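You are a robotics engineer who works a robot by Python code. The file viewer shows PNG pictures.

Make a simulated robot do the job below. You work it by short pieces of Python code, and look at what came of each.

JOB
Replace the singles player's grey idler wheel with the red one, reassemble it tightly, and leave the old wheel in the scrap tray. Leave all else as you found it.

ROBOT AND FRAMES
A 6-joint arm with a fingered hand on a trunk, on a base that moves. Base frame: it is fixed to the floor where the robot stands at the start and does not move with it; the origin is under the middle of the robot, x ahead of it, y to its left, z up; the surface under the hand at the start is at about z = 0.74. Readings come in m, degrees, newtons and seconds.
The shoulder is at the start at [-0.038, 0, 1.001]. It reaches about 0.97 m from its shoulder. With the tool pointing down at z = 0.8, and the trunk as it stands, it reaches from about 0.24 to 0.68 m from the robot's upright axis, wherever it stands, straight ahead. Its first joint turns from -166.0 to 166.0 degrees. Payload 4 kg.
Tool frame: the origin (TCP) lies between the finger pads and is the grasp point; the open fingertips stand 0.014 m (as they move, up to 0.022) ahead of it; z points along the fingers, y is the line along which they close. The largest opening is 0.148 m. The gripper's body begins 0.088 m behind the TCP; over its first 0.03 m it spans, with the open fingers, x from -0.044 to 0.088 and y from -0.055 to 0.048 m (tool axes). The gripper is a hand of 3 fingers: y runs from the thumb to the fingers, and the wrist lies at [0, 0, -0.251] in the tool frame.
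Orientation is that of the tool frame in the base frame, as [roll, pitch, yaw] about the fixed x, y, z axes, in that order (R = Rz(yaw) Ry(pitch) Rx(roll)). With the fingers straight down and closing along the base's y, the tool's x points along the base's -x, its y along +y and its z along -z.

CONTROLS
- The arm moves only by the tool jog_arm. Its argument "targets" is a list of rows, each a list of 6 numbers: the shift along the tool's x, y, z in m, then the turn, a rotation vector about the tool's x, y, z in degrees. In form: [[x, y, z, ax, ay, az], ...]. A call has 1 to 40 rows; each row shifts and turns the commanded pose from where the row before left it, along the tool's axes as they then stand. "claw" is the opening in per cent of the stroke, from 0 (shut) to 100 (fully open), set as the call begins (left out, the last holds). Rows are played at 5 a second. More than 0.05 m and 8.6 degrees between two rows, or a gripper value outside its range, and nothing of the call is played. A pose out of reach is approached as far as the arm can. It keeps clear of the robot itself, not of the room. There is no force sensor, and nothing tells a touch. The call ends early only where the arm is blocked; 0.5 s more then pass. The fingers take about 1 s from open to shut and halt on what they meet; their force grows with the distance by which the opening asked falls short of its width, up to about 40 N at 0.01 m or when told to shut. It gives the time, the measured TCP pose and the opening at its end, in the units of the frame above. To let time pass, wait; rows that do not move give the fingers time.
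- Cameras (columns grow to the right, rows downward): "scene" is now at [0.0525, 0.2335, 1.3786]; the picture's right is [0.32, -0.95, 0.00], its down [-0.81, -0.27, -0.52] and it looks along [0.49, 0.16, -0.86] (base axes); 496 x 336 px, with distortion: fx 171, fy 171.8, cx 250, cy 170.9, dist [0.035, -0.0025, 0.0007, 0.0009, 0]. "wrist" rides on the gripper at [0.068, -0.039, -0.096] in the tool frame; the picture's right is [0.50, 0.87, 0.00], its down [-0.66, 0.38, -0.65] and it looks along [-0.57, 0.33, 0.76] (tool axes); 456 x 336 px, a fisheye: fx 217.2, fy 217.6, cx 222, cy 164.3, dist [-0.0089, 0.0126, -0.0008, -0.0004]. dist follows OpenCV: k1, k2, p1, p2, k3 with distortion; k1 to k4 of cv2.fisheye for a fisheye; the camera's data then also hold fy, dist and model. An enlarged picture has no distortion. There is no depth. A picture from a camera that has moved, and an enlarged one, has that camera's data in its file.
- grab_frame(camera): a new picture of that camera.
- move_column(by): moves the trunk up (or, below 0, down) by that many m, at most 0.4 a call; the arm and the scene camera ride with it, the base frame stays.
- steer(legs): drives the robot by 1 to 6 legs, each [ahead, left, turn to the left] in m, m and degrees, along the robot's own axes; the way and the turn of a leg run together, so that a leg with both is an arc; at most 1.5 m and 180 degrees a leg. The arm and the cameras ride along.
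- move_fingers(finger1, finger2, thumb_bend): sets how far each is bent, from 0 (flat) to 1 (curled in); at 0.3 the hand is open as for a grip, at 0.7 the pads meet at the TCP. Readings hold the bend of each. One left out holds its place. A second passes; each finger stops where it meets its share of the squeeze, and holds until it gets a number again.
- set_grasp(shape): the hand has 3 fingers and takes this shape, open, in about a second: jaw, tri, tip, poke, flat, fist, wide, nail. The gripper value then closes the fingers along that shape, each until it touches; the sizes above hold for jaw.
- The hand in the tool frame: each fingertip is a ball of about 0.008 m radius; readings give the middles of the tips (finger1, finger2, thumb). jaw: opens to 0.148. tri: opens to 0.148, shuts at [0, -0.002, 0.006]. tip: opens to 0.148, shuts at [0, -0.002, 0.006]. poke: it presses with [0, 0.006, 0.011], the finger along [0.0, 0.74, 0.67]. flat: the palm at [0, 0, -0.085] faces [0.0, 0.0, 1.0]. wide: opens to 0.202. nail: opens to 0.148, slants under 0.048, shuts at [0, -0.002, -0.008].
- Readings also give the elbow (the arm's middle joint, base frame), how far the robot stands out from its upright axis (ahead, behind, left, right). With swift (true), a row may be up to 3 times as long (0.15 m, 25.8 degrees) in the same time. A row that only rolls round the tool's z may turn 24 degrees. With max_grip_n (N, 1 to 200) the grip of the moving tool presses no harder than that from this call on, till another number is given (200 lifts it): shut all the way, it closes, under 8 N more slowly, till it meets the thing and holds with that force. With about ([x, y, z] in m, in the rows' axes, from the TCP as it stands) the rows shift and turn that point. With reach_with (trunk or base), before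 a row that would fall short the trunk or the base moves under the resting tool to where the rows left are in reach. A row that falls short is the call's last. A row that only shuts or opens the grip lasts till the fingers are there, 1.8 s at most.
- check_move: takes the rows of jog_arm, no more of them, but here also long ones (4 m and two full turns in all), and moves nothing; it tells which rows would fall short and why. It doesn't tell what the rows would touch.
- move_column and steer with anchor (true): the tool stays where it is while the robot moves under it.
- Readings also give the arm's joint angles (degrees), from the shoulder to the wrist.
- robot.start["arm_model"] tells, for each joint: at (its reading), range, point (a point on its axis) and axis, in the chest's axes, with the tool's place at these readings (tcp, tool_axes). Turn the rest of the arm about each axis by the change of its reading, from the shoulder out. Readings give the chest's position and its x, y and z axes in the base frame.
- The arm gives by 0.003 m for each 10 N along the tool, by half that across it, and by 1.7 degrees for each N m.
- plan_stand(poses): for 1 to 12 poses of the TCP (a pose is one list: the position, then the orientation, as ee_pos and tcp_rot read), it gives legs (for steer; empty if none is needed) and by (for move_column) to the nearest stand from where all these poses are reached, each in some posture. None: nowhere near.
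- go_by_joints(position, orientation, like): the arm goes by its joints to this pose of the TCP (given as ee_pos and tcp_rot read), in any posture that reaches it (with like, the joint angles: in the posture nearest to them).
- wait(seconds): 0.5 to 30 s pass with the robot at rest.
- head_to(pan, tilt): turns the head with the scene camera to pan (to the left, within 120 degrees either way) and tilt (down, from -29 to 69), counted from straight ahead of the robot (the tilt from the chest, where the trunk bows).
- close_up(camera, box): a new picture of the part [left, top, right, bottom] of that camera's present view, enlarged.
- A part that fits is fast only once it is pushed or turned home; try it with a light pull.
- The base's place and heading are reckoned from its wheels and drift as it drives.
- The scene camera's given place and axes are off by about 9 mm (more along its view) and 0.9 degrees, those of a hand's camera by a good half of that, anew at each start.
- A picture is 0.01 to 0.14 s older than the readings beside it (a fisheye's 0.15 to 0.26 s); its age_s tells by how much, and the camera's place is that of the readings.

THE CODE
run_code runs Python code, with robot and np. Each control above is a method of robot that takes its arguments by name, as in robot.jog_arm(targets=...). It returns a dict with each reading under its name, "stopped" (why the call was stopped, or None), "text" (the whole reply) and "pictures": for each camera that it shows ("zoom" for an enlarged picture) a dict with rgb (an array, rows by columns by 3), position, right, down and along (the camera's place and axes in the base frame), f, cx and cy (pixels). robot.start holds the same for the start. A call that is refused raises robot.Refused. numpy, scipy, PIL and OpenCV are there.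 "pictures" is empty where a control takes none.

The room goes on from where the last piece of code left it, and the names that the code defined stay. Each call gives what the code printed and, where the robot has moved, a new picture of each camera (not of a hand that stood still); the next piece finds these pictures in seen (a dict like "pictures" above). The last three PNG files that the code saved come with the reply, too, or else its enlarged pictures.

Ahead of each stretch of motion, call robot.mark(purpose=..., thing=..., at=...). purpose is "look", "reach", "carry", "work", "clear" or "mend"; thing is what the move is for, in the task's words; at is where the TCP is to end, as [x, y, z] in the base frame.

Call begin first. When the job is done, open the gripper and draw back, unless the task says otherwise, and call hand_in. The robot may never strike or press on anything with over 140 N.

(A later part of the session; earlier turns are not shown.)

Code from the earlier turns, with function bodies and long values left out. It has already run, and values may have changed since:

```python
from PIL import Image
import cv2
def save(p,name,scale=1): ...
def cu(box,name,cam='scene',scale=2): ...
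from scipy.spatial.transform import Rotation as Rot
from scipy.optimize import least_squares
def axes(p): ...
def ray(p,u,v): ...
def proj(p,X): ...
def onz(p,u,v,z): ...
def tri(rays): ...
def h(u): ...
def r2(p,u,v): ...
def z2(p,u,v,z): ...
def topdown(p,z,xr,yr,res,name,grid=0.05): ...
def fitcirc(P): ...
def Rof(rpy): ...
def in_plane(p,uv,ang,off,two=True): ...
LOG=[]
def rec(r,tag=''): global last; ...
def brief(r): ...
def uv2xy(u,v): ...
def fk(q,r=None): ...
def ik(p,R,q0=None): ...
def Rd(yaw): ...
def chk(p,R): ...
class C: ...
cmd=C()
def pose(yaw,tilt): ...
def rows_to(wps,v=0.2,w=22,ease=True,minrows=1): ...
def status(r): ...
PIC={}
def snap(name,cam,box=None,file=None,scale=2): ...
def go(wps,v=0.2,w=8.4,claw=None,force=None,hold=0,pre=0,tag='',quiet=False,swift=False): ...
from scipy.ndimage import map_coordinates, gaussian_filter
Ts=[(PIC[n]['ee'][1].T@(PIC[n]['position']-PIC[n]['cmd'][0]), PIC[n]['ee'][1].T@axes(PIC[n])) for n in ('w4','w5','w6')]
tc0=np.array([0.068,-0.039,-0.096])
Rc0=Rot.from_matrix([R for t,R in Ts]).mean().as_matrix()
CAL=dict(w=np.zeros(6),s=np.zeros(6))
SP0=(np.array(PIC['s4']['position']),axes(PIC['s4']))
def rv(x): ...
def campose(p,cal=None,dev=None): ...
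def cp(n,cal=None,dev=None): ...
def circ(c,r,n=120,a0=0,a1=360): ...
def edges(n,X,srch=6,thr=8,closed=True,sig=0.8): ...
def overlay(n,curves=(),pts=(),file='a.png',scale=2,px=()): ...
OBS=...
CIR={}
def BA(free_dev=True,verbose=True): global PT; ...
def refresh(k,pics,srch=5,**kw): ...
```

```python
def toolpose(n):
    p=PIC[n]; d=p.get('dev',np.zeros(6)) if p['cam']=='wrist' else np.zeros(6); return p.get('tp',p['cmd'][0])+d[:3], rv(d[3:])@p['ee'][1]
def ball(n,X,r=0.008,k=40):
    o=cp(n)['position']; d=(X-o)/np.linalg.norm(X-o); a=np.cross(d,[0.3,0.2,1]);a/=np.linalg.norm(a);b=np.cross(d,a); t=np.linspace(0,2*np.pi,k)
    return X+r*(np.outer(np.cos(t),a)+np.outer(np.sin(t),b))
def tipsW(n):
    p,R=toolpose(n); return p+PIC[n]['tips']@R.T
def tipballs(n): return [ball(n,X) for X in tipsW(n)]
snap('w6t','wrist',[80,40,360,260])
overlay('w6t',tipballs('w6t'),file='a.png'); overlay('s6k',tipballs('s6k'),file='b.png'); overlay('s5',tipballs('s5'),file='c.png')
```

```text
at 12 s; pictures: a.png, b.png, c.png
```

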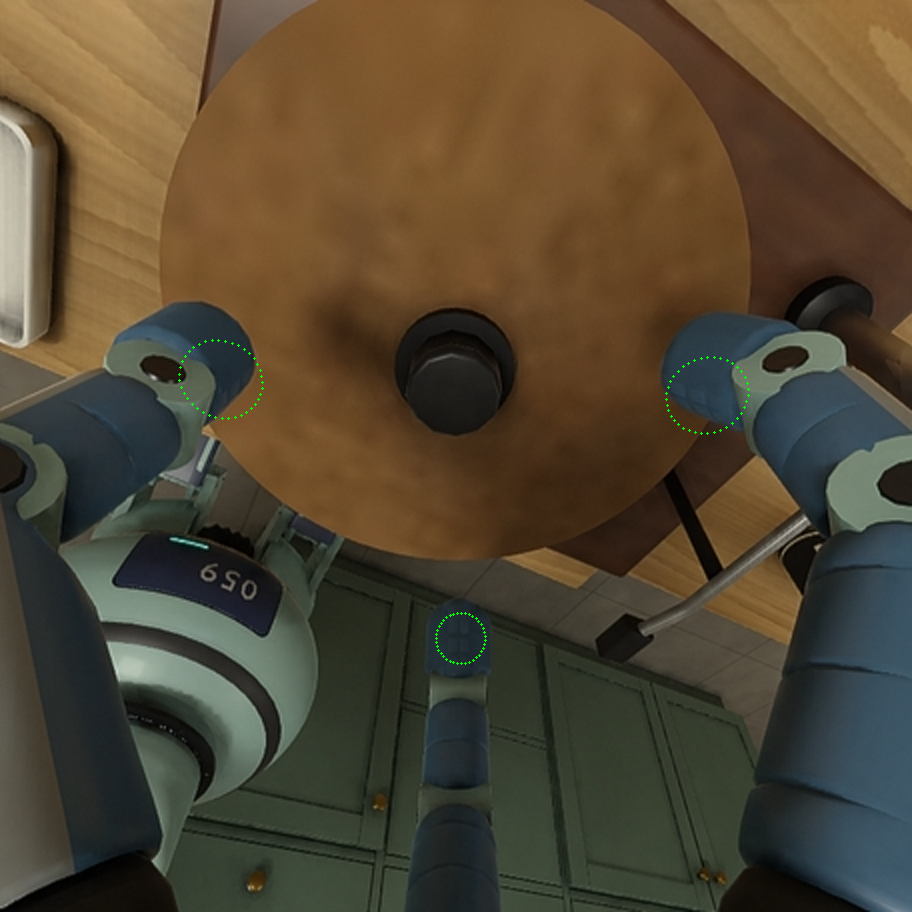

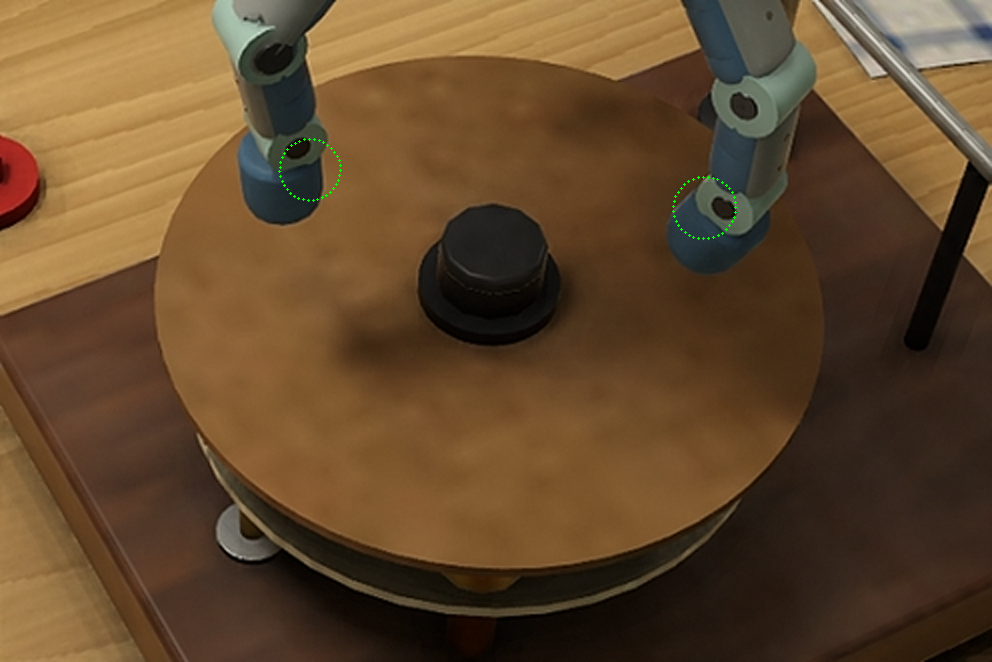

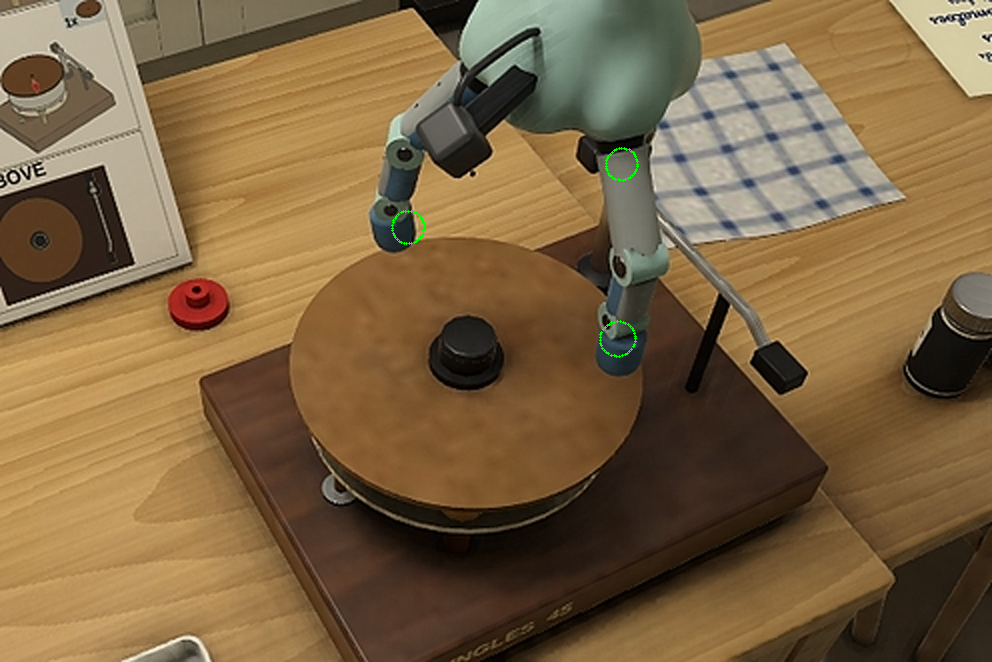

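```python
def finger_fit(obs):
    rs=[]
    for n,u,v,ang in obs:
        p,R=toolpose(n); o,d=r2(cp(n),u,v); o=R.T@(o-p); d=R.T@d; a=np.radians(ang)
        e=np.array([np.cos(a),np.sin(a),0]); nn=np.array([-np.sin(a),np.cos(a),0])
        if nn@o<0: nn=-nn
        M=np.array([e,nn,[0,0,1]]); rs.append((M@o,M@d))
    X,e=tri(rs); return X,np.round(e,4)
print('dip',finger_fit([('w6t',786,358,30),('w6t',161,368,270),('s6k',297,147,270),('s6k',724,207,150)]))
print('pip',finger_fit([('w6t',906,482,30),('w6t',0,467,270),('s6k',273,57,270),('s6k',743,105,150)]))
snap('w6a','wrist',[195,190,245,245],'a.png'); snap('w6b','wrist',[285,70,385,170],'b.png'); snap('s6b','scene',[240,115,295,152],'c.png')
overlay('w6a',tipballs('w6a'),file='a.png');overlay('w6b',tipballs('w6b'),file='b.png');overlay('s6b',tipballs('s6b'),file='c.png')
```

```text
dip (array([ 0.0683,  0.01  , -0.0114]), array([0.002 , 0.0018, 0.0028, 0.0022]))
pip (array([ 0.0707,  0.0087, -0.0439]), array([0.0013, 0.0011, 0.0038, 0.0034]))
at 12 s; pictures: a.png, b.png, c.png
```

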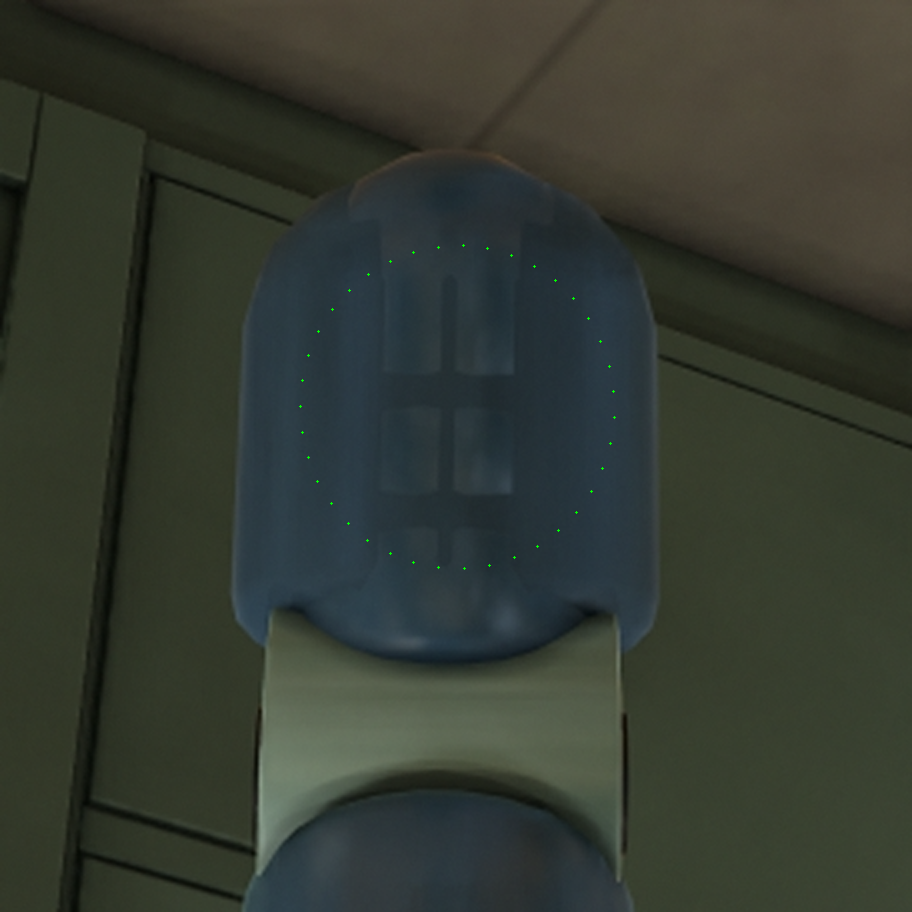

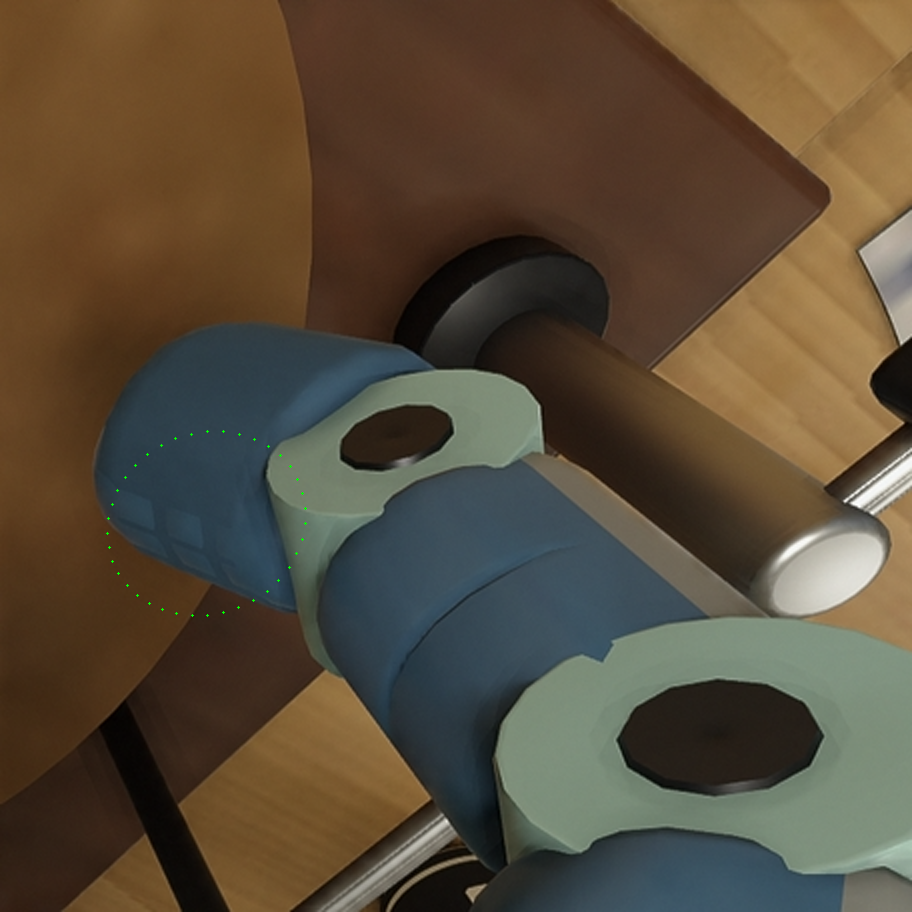

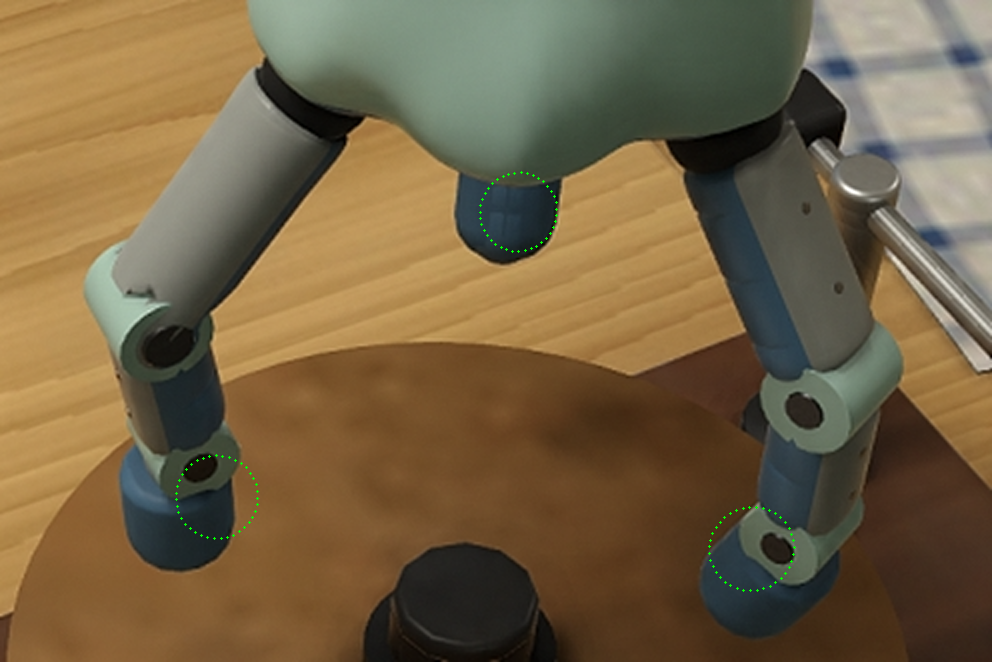

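```python
import inspect
FOBS={'dip6':[('w6t',786,358,30),('w6t',161,368,270),('s6b',200,467,270),('s6b',777,549,150),('w6b',397,437,30)],
      'pip6':[('w6b',720,737,30),('s6b',168,346,270),('s6b',804,409,150)],
      'dip4':[('s5a',543,121,150),('s5a',859,153,270),('w4',870,470,30)],
      'pip4':[('s5a',573,73,150),('s5a',862,102,270)],
      'dip5':[('s5',391,210,270),('s5',605,321,30),('w5',884,391,30),('w5',12,391,270)],
      'pip5':[('s5',404,154,270),('s5',620,266,30)]}
# s5a: same view as s5 but at the pose of w4 (picture was replaced; geometry only)
PIC['s5a']=dict(PIC['s5']); PIC['s5a'].update(cmd=PIC['s4']['cmd'],ee=PIC['s4']['ee'],tips=PIC['s4']['tips'])
tc0=np.array([0.0675,-0.0395,-0.1000])
def BA(verbose=True):
    global PT,FP
    pn=list(OBS); cn=list(CIR); fn=list(FOBS); pics=sorted({o[0] for k in pn for o in OBS[k]}|{o[0] for k in cn for o in CIR[k]['obs']}|{o[0] for k in fn for o in FOBS[k]})
    key=lambda n:tuple(np.r_[PIC[n]['cmd'][0],PIC[n]['cmd'][1].ravel()].round(5))
    grp={}
    for n in pics:
        if PIC[n]['cam']=='wrist': grp.setdefault(key(n),[]).append(n)
    gk={k:i for i,k in enumerate(grp)}; grp=list(grp.values()); gi={n:i for i,g in enumerate(grp) for n in g}
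    X0=[tri([r2(cp(n),u,v) for n,u,v in OBS[k]])[0] for k in pn]+[finger_fit(FOBS[k])[0] for k in fn]
    x0=np.r_[CAL['w'],CAL['s'],np.zeros(6*len(grp)),np.ravel(X0),np.ravel([np.r_[CIR[k]['c'],CIR[k]['r']] for k in cn])]
    camray=lambda n,uv:np.array([axes(PIC[n]).T@ray(PIC[n],*a)[1] for a in uv])
    PR={k:[(n,camray(n,[(h(u),h(v))])[0]) for n,u,v in OBS[k]] for k in pn}; CR={k:[(n,camray(n,uv)) for n,uv in CIR[k]['obs'] if len(uv)] for k in cn}
    FR={k:[(n,camray(n,[(h(u),h(v))])[0],np.radians(a)) for n,u,v,a in FOBS[k]] for k in fn}
    def un(x):
        i=12+6*len(grp); j=i+3*len(pn); m=j+3*len(fn); return dict(w=x[:6],s=x[6:12]),x[12:i].reshape(-1,6),x[i:j].reshape(-1,3),x[j:m].reshape(-1,3),x[m:].reshape(-1,4)
    def f(x,rep=False):
        cal,dev,X,F,Cc=un(x); cam={n:campose(PIC[n],cal,dev[gi[n]] if n in gi else None) for n in pics}
        res=[cal['w']/np.r_[.004,.004,.0002,[.008]*3],cal['s']/np.r_[[.008]*3,[.013]*3],(dev/np.r_[[.0003]*3,[.0012]*3]).ravel()]
        for k,P in zip(pn,X):
            for n,d in PR[k]:
                o,R=cam[n]; c=R.T@(P-o); e=(c[:2]/c[2]-d[:2]/d[2])*PIC[n]['f']; res.append(e/0.8)
                if rep: print(k,n,e.round(1),end='; ')
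        for k,P in zip(fn,F):
            res.append([(P[1]-0.0095)/0.001])
            for n,d,a in FR[k]:
                dv=dev[gk[key(n)]]; p=PIC[n]['cmd'][0]+dv[:3]; Rt=rv(dv[3:])@PIC[n]['ee'][1]; o,R=cam[n]
                e=np.array([np.cos(a),np.sin(a),0]); nn=np.array([-np.sin(a),np.cos(a),0])
                if nn@(Rt.T@(o-p))<0: nn=-nn
                Pw=p+Rt@(P[0]*e+P[1]*nn+[0,0,P[2]]); c=R.T@(Pw-o); er=(c[:2]-d[:2]/d[2]*c[2]); res.append(er/0.001)
                if rep: print(k,n,(er*1e3).round(1),end='; ')
        for k,c in zip(cn,Cc):
            for n,D in CR[k]:
                o,R=cam[n]; Dw=D@R.T; t=(c[2]-o[2])/Dw[:,2]; P=o+Dw*t[:,None]; e=(np.linalg.norm(P[:,:2]-c[:2],axis=1)-c[3])/t*PIC[n]['f']
                res.append(e/np.sqrt(1+(e/0.7)**2)/0.3/np.sqrt(max(len(e)/12,1)))
                if rep: print('\n',k,n,len(e),np.median(np.abs(e)).round(2),end='')
        return np.concatenate(res)
    s=least_squares(f,x0,x_scale=1e-3,loss='soft_l1',f_scale=2); cal,dev,X,F,Cc=un(s.x); CAL.update(cal)
    for n in PIC:
        if PIC[n]['cam']=='wrist' and key(n) in gk: PIC[n]['dev']=dev[gk[key(n)]]
    for k,c in zip(cn,Cc): CIR[k]['c']=c[:3];CIR[k]['r']=c[3]
    PT=dict(zip(pn,X)); FP=dict(zip(fn,F))
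    if verbose:
        f(s.x,True); print(); print('cal w',cal['w'][:3]*1e3,np.degrees(cal['w'][3:]),'s',cal['s'][:3]*1e3,np.degrees(cal['s'][3:])); print('dev',np.c_[dev[:,:3]*1e3,np.degrees(dev[:,3:])].round(2)); print(PT,FP); print({k:(CIR[k]['c'],round(CIR[k]['r'],5)) for k in cn})
BA()
overlay('w6t',tipballs('w6t'),file='a.png');overlay('s6b',tipballs('s6b'),file='c.png')
```

```text
pillar w4 [ 1.1 -1.3]; pillar w5 [2.3 1.2]; pillar s4 [1.9 0. ]; knobtop w4 [ 0.1 -0. ]; knobtop w5 [0.3 0.1]; knobtop w6 [0.1 0.2]; knobtop s4 [0.1 0.5]; red w4 [ 0. -0.]; red s4 [-0. -0.]; cFR w4 [ 0.7 -1.4]; cFR w5 [0.8 1.6]; sheet w4 [ 0.3 -0.6]; sheet s4 [-0.1 -0.6]; dip6 w6t [-0.7  1. ]; dip6 w6t [-2.6 -2.8]; dip6 s6b [-2.   1.6]; dip6 s6b [-2.5 -2.3]; dip6 w6b [-0.6  0.8]; pip6 w6b [ 0.6 -0.2]; pip6 s6b [1.5 0.1]; pip6 s6b [0.2 0.3]; dip4 s5a [-0.4  0.4]; dip4 s5a [-0.4 -0.4]; dip4 w4 [0.2 0.3]; pip4 s5a [-0.1  0.5]; pip4 s5a [-0.1 -0.5]; dip5 s5 [41.6 -1.5]; dip5 s5 [-59.4 -54.3]; dip5 w5 [-2.  -0.6]; dip5 w5 [ 1.7 -1. ]; pip5 s5 [5.5 1.2]; pip5 s5 [ 2.1 -0.7]; 
 mat w4 118 0.13
 mat w5 68 0.1
 mat w6 85 0.06
 mat w6m 103 0.06
 mat s4 119 0.13
cal w [-0.6916  0.7412 -0.0041] [-0.0531  0.4782 -1.112 ] s [11.5906 -5.7412 -7.7933] [-0.2014  0.2365 -0.0376]
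dev [[ 0.17  0.29 -0.44  0.02  0.02 -0.05]
 [-1.51  0.2  -0.05 -0.08  0.03  0.07]
 [ 0.49 -0.66  0.58 -0.02 -0.04 -0.  ]]
{'pillar': array([0.5265, 0.0608, 0.8997]), 'knobtop': array([0.4337, 0.1906, 0.8987]), 'red': array([0.6196, 0.3093, 0.7796]), 'cFR': array([0.5715, 0.0346, 0.8155]), 'sheet': array([0.661 , 0.3068, 0.7642])} {'dip6': array([ 0.0651,  0.0094, -0.0193]), 'pip6': array([ 0.0672,  0.0087, -0.0512]), 'dip4': array([ 0.0772,  0.0098, -0.0211]), 'pip4': array([ 0.0662,  0.0096, -0.0523]), 'dip5': array([ 0.0439,  0.0559, -0.0821]), 'pip5': array([-0.0289,  0.0575, -0.0498])}
{'mat': (array([0.434 , 0.1907, 0.8787]), np.float64(0.09434))}
at 12 s; pictures: a.png, c.png
```

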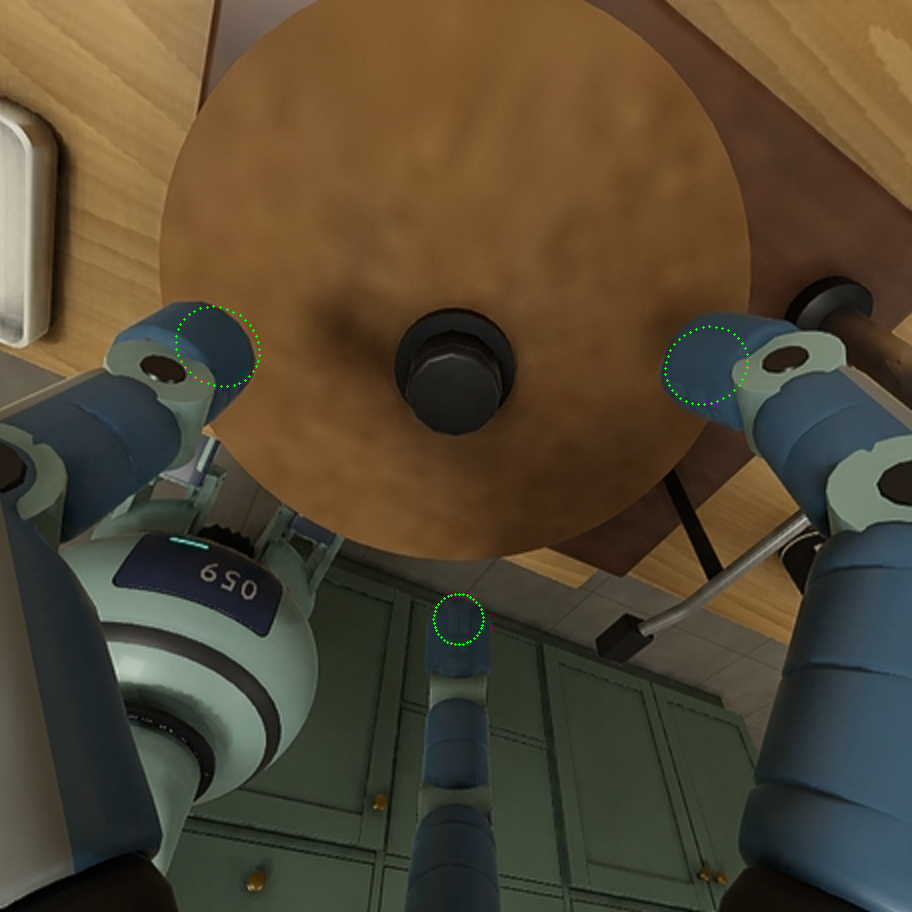

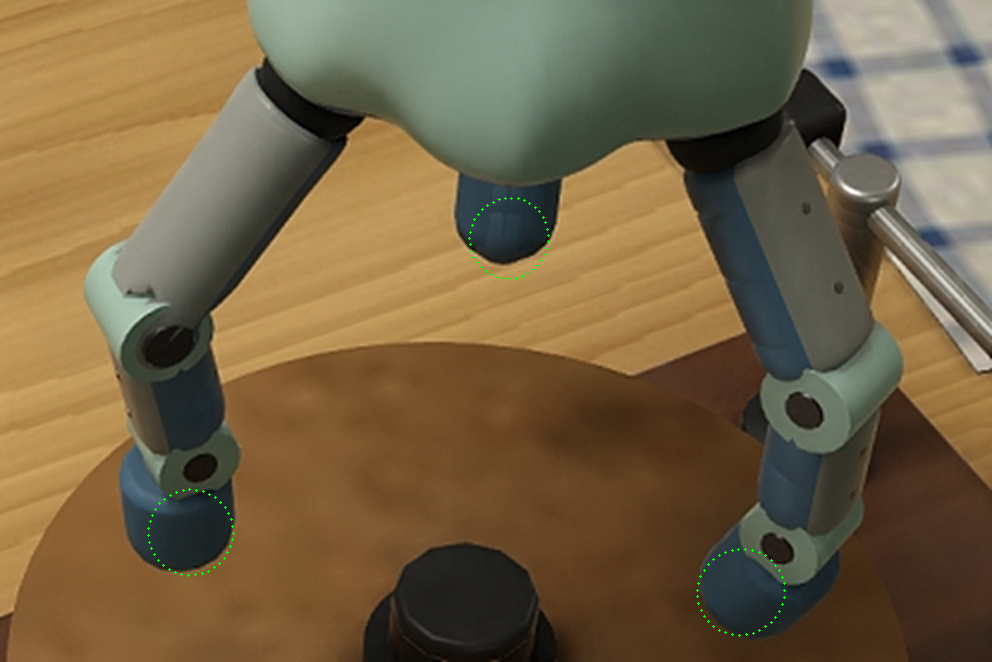

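```python
FOBS={'dip6':[('w6t',786,358,30),('s6b',777,549,150),('w6b',397,437,30)],'dip6t':[('w6t',161,368,270),('s6b',200,467,270)],
      'pip6':[('w6b',720,737,30),('s6b',804,409,150)],'pip6t':[('s6b',168,346,270),('w6t',0,467,270)],
      'dip4':[('s5a',543,121,150),('w4',870,470,30)],
      'dip5':[('s5',391,210,30),('w5',884,391,30)],'dip5t':[('s5',605,321,270),('w5',12,391,270)]}
CAL=dict(w=np.zeros(6),s=np.zeros(6))
BA()
overlay('w6t',tipballs('w6t'),file='a.png');overlay('s6b',tipballs('s6b'),file='c.png')
```

```text
pillar w4 [ 1.  -1.2]; pillar w5 [2.2 1.2]; pillar s4 [1.9 0.1]; knobtop w4 [ 0. -0.]; knobtop w5 [0.2 0. ]; knobtop w6 [0.1 0.2]; knobtop s4 [0.  0.3]; red w4 [-0.1  0.3]; red s4 [0.1 0.2]; cFR w4 [ 0.7 -1.4]; cFR w5 [0.8 1.6]; sheet w4 [ 0.1 -0.3]; sheet s4 [-0.1 -0.2]; dip6 w6t [-0.1  0. ]; dip6 s6b [ 0.1 -0.1]; dip6 w6b [-0.  -0.2]; dip6t w6t [-0.2 -0.2]; dip6t s6b [0.3 0. ]; pip6 w6b [-0.4  0.1]; pip6 s6b [ 0.6 -0.1]; pip6t s6b [1.  0.3]; pip6t w6t [-0.6 -0.3]; dip4 s5a [-1.8 -0. ]; dip4 w4 [-0.5  1.5]; dip5 s5 [1.8 1.3]; dip5 w5 [2.  0.2]; dip5t s5 [ 0.5 -0.2]; dip5t w5 [ 0.2 -0.2]; 
 mat w4 118 0.1
 mat w5 68 0.08
 mat w6 85 0.07
 mat w6m 103 0.06
 mat s4 119 0.14
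cal w [ 2.5471 -1.4692 -0.0005] [-0.0836  0.4107 -1.0336] s [-3.3348  2.401  -1.3034] [0.1728 0.2447 0.0813]
dev [[ 0.08  0.05 -0.01  0.04 -0.   -0.04]
 [-0.45  0.07  0.05 -0.04  0.06  0.06]
 [ 0.33 -0.13 -0.03 -0.02 -0.04 -0.01]]
{'pillar': array([0.5295, 0.0579, 0.8944]), 'knobtop': array([0.434 , 0.1922, 0.893 ]), 'red': array([0.6263, 0.3142, 0.7711]), 'cFR': array([0.576 , 0.0309, 0.8074]), 'sheet': array([0.669 , 0.3116, 0.7554])} {'dip6': array([ 0.0694,  0.0095, -0.0134]), 'dip6t': array([ 0.0655,  0.0093, -0.017 ]), 'pip6': array([ 0.069 ,  0.0099, -0.0493]), 'pip6t': array([ 0.0709,  0.0087, -0.0487]), 'dip4': array([ 0.0797,  0.0098, -0.0179]), 'dip5': array([ 0.075 ,  0.0092, -0.0155]), 'dip5t': array([ 0.071 ,  0.0098, -0.0165])}
{'mat': (array([0.4344, 0.1923, 0.8725]), np.float64(0.09757))}
at 12 s; pictures: a.png, c.png
```

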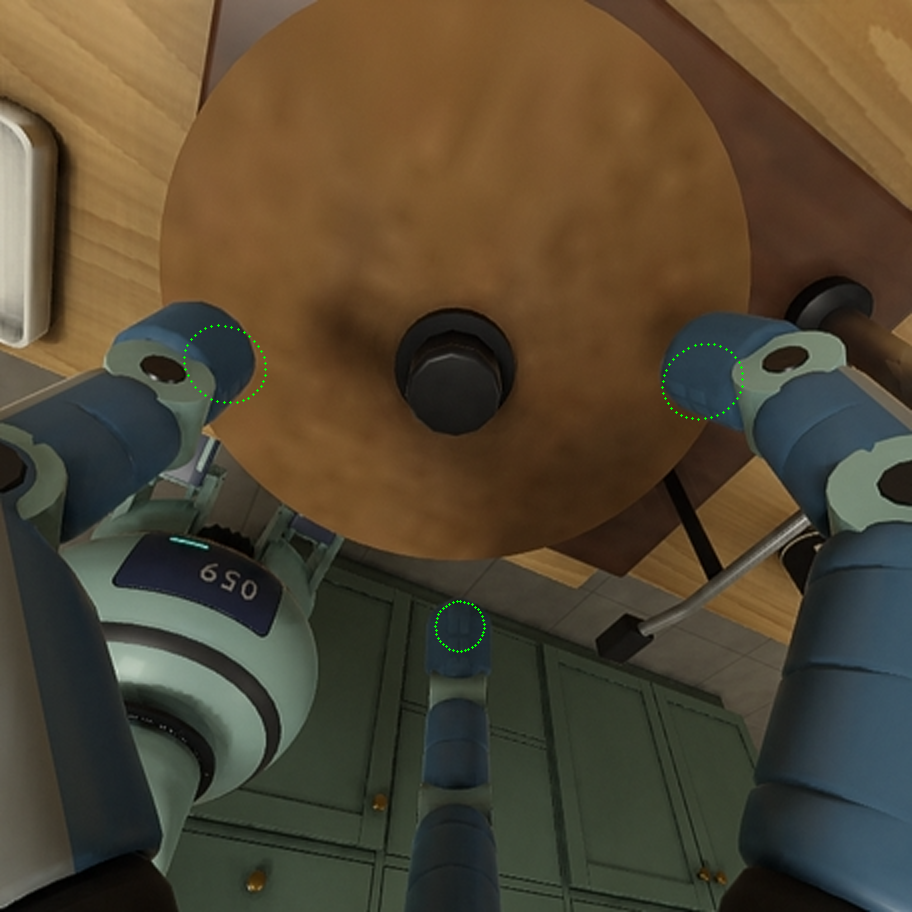

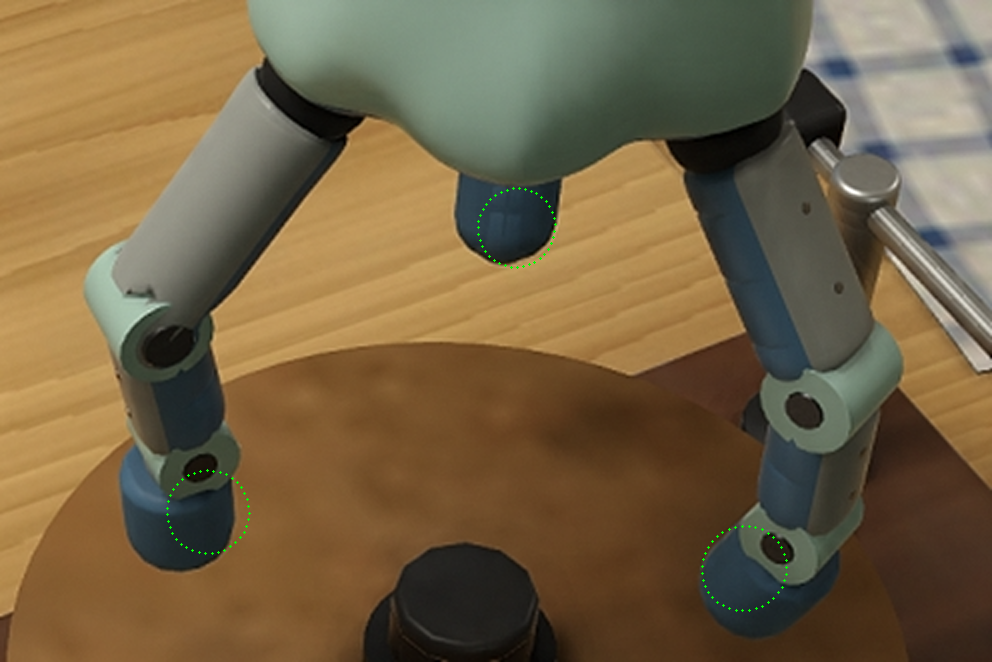

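```python
AX=np.array([0.4343,0.1923])
go([((*AX,0.912),-70)],claw=36,w=12,swift=True)
print(last['fingertips'],last['bend'])
snap('w7','wrist',[80,20,360,260],'a.png');snap('w7f','wrist');snap('w7k','wrist',[165,85,275,195]);snap('s7','scene',[205,100,335,195]);snap('s7k','scene',[240,125,295,162])
overlay('w7',tipballs('w7')+[circ(CIR['mat']['c'],CIR['mat']['r'])],file='a.png')
overlay('w7k',tipballs('w7k')+[circ(PT['knobtop'],0.0145,40)],file='b.png')
overlay('s7k',tipballs('s7k')+[circ(PT['knobtop'],0.0145,40)],file='c.png')
```

```text
t13.9 cmd [0.4343 0.1923 0.912 ] yaw -70.0 err mm [0.  0.6 2.5] deg [ 0.3  0.1 -0. ] w 0.0528 J7 160.2 chest [-0.0658, 0.1768, 1.0064]
[[0.0286, 0.0164, 0.0052], [-0.03, 0.0167, 0.0061], [0.0, -0.0348, 0.006]] [0.56, 0.56, 0.55]
at 14 s; pictures: scene, wrist, a.png, b.png, c.png
```

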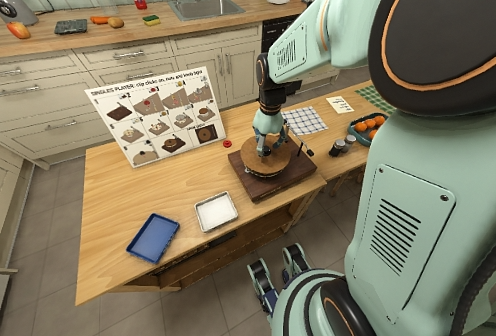

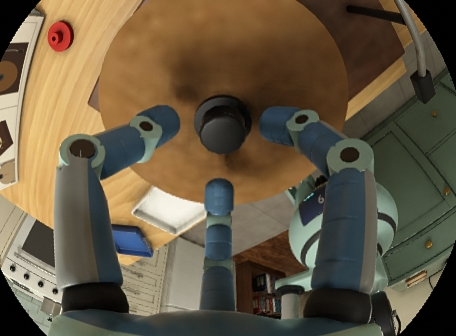

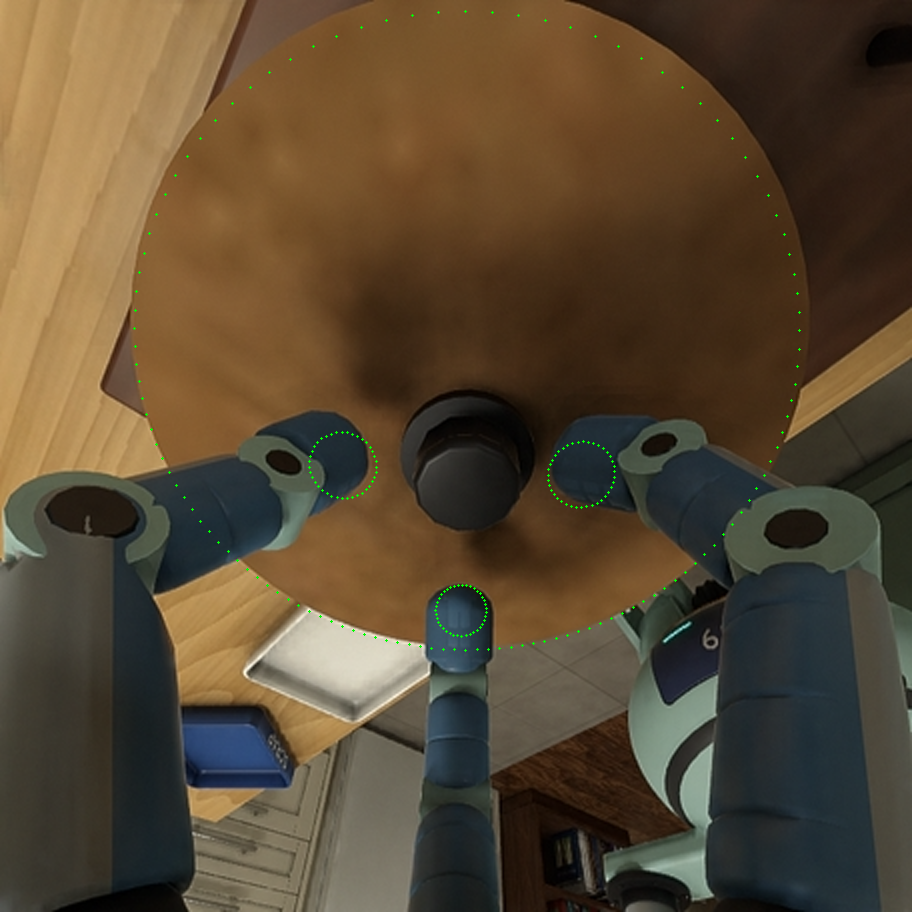

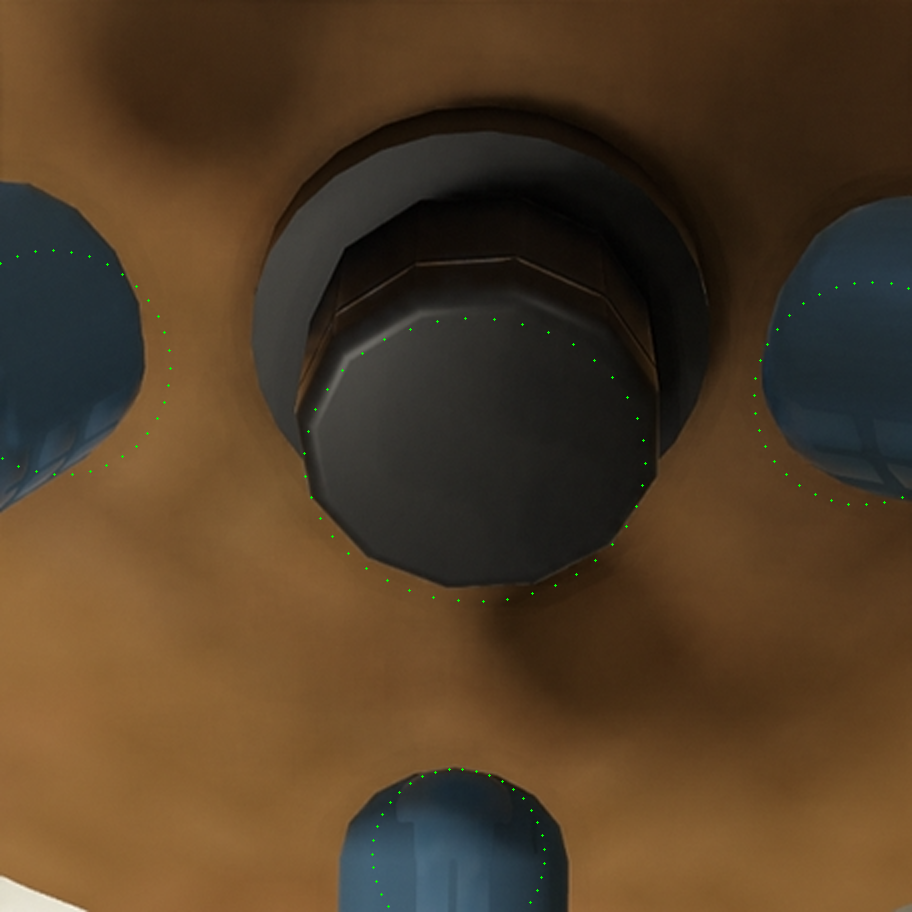

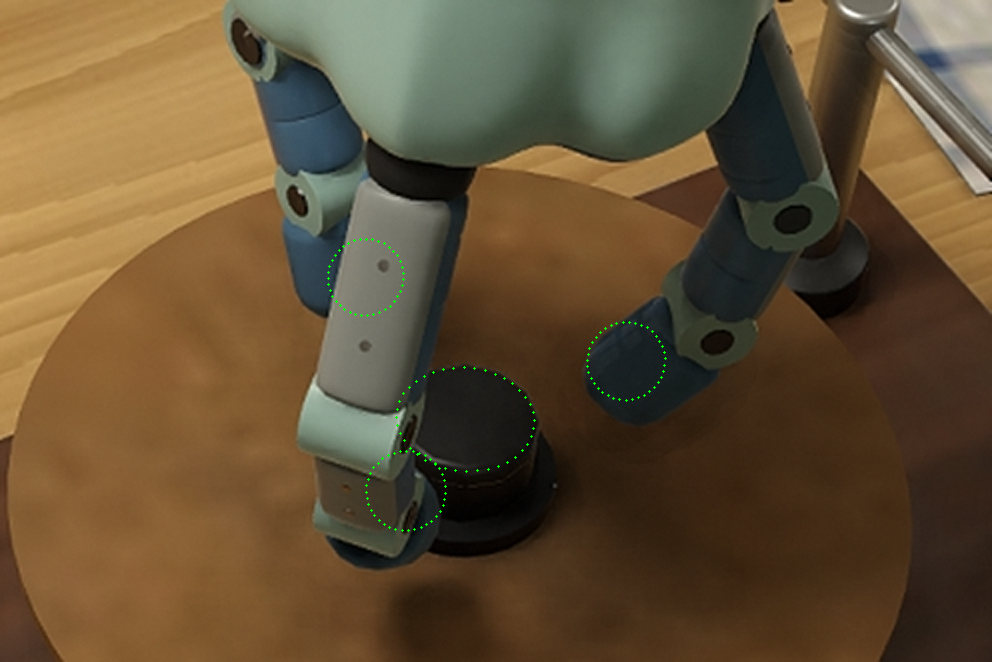

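```python
def errs():
    for tag,r in LOG:
        if 'cmd' in r: 
            p,R,y=r['cmd']; print(tag,round(y),((np.array(r['ee_pos'])-p)*1e3).round(1),((fk(r['joint angles'],r)[0]-p)*1e3).round(1))
errs()
for n in ('w4','w5','w6','w7'):
    p=PIC[n]; print(n,((p['position']-p['cmd'][0]-p['ee'][1]@np.array([0.068,-0.039,-0.096]))*1e3).round(1))
OBS['knobtop'].append(('w7k',482,444))
FOBS['dip7']=[('w7',659,444,30),('s7k',717,342,30)];FOBS['pip7']=[('w7',796,528,30),('s7k',793,219,30)];FOBS['dip7t']=[('w7',284,461,270),('s7k',298,200,270)];FOBS['pip7t']=[('w7',92,512,270),('s7k',245,42,270)]
for s in (12,4,2):
    refresh('mat',['w4','w5','w6','w6m','s4','w7'],s); BA(verbose=(s==2))
overlay('w7',tipballs('w7')+[circ(CIR['mat']['c'],CIR['mat']['r'])],file='a.png')
overlay('s7k',tipballs('s7k')+[circ(PT['knobtop'],0.0145,40)],file='c.png')
```

```text
96 [-0.4 -0.2  0.4] [ 0.6  0.3 -0.5]
 6 [-0.2 -0.1  0.6] [0.2 0.4 1.1]
 -70 [0.  0.6 2.5] [-0.5  0.7  1.1]
w4 [ 0.4 -1.9  1.9]
w5 [ 0.2 -0.4  1.8]
w6 [-1.3 -0.4  2.1]
w7 [0.3 0.5 2.7]
pillar w4 [ 1.1 -1.3]; pillar w5 [2.1 1.2]; pillar s4 [1.7 0. ]; knobtop w4 [-0.3 -0.2]; knobtop w5 [0.1 0.1]; knobtop w6 [ 0.2 -0.1]; knobtop s4 [-0.   0.5]; knobtop w7k [-0.   0.1]; red w4 [-0.1  0.2]; red s4 [0.  0.2]; cFR w4 [ 0.8 -1.5]; cFR w5 [0.9 1.6]; sheet w4 [ 0.2 -0.4]; sheet s4 [-0.1 -0.3]; dip6 w6t [ 0.  -0.4]; dip6 s6b [-0.4 -0.7]; dip6 w6b [ 0.1 -0.6]; dip6t w6t [-0.2 -0.3]; dip6t s6b [ 0.4 -0.1]; pip6 w6b [-0.1 -0.4]; pip6 s6b [ 0.1 -0.4]; pip6t s6b [1.1 0.3]; pip6t w6t [-0.6 -0.3]; dip4 s5a [-0.9  0.1]; dip4 w4 [-0.3  0.8]; dip5 s5 [2.1 1.2]; dip5 w5 [2.1 0.1]; dip5t s5 [ 0.3 -0.2]; dip5t w5 [ 0.1 -0.3]; dip7 w7 [-0.4 -0.1]; dip7 s7k [ 0.3 -0.1]; pip7 w7 [-0.3 -0. ]; pip7 s7k [ 0.3 -0.1]; dip7t w7 [0.3 0. ]; dip7t s7k [-0.4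 -0.1]; pip7t w7 [ 0.2 -0.2]; pip7t s7k [ 0.1 -0.3]; 
 mat w4 117 0.1
 mat w5 68 0.08
 mat w6 85 0.06
 mat w6m 104 0.07
 mat s4 120 0.12
 mat w7 78 0.06
cal w [ 1.1392  0.2304 -0.0013] [-0.1182  0.2188 -0.9116] s [ 4.9666  0.1997 -5.3298] [0.0882 0.4023 0.3127]
dev [[ 0.15 -0.15 -0.25 -0.    0.01 -0.05]
 [-0.54  0.06  0.04 -0.04  0.06  0.06]
 [ 1.35 -0.53  0.2  -0.05 -0.07 -0.01]
 [-0.34  0.8   0.    0.03  0.02 -0.  ]]
{'pillar': array([0.5281, 0.0585, 0.8972]), 'knobtop': array([0.4347, 0.191 , 0.8956]), 'red': array([0.6243, 0.3103, 0.7757]), 'cFR': array([0.5738, 0.0317, 0.8116]), 'sheet': array([0.6663, 0.3075, 0.7603])} {'dip6': array([ 0.0683,  0.0088, -0.0151]), 'dip6t': array([ 0.0637,  0.0092, -0.0187]), 'pip6': array([ 0.068 ,  0.0095, -0.0503]), 'pip6t': array([ 0.069 ,  0.0087, -0.0498]), 'dip4': array([ 0.0782,  0.0097, -0.0201]), 'dip5': array([ 0.0732,  0.0092, -0.0185]), 'dip5t': array([ 0.0691,  0.0096, -0.0182]), 'dip7': array([ 0.049 ,  0.0094, -0.0127]), 'pip7': array([ 0.0587,  0.0095, -0.0456]), 'dip7t': array([ 0.0445,  0.0092, -0.0175]), 'pip7t': array([ 0.0624,  0.0095, -0.0467])}
{'mat': (array([0.435 , 0.1911, 0.8755]), np.float64(0.09601))}
at 14 s; pictures: a.png, c.png
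```

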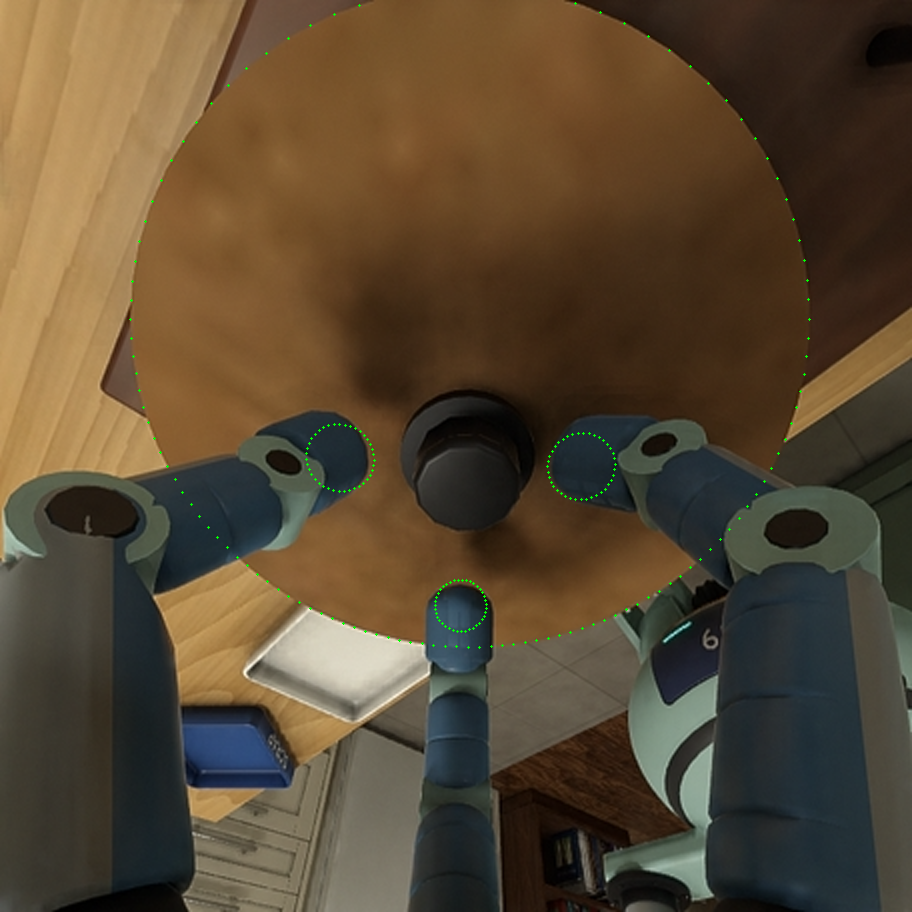

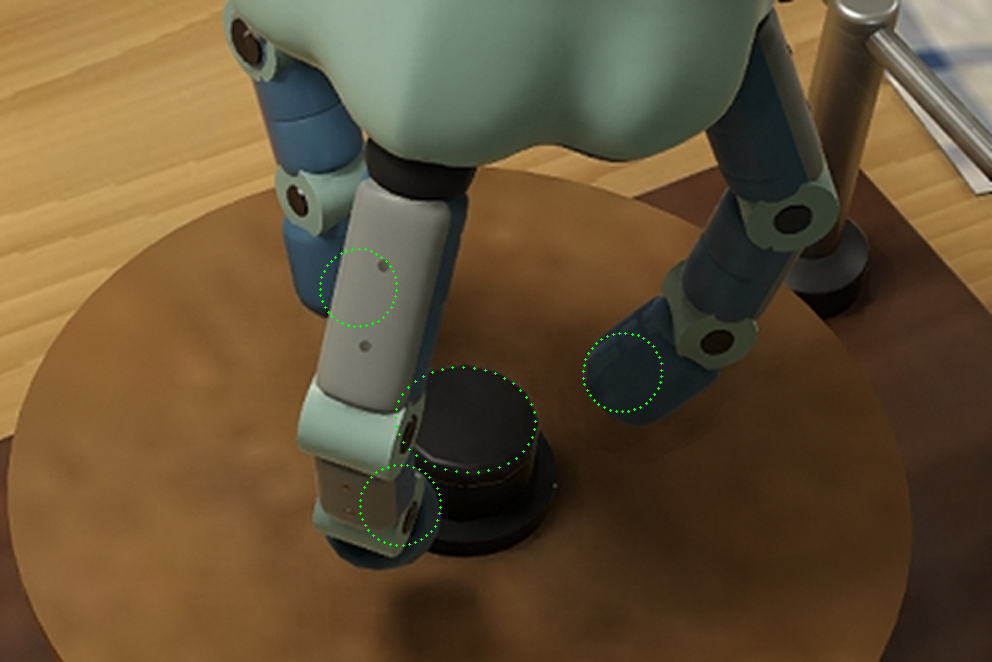

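```python
AX=np.array([0.4348,0.1912])
go([((*AX,0.8945),-70)],v=0.05)
go([],claw=0,force=25,hold=1); print(last['fingertips'])
snap('k0','wrist',[165,85,275,195],'a.png'); snap('k0w','wrist',[80,20,360,260])
robot.mark(purpose='work',thing='knob: unscrew',at=[*AX,0.897])
go([((*AX,0.8948),-25)],w=8); print(last['fingertips'])
snap('k1','wrist',[165,85,275,195],'b.png'); snap('k1w','wrist',[80,20,360,260]); snap('k1s','scene',[205,120,335,215],'c.png')
```

```text
t14.8 cmd [0.4348 0.1912 0.8945] yaw -70.0 err mm [0.6 0.7 1.8] deg [0.3 0.1 0.3] w 0.0528 J7 159.8 chest [-0.0659, 0.1767, 1.0064]
t16.8 cmd [0.4348 0.1912 0.8945] yaw -70.0 err mm [-1.4  1.3  1.8] deg [0.1 0.1 0. ] w 0.0241 J7 160.5 chest [-0.0659, 0.1768, 1.0064]
[[0.019, 0.01, 0.0063], [-0.0166, 0.01, 0.006], [-0.0002, -0.0194, 0.0048]]
t18.6 cmd [0.4348 0.1912 0.8948] yaw -25.0 err mm [-2.5  0.2  2.6] deg [-0.3  0.5  0. ] w 0.0238 J7 115.5 chest [-0.0662, 0.1769, 1.0064]
[[0.0187, 0.0114, 0.0066], [-0.0166, 0.01, 0.006], [0.0003, -0.0183, 0.0045]]
at 19 s; pictures: scene, wrist, a.png, b.png, c.png
```

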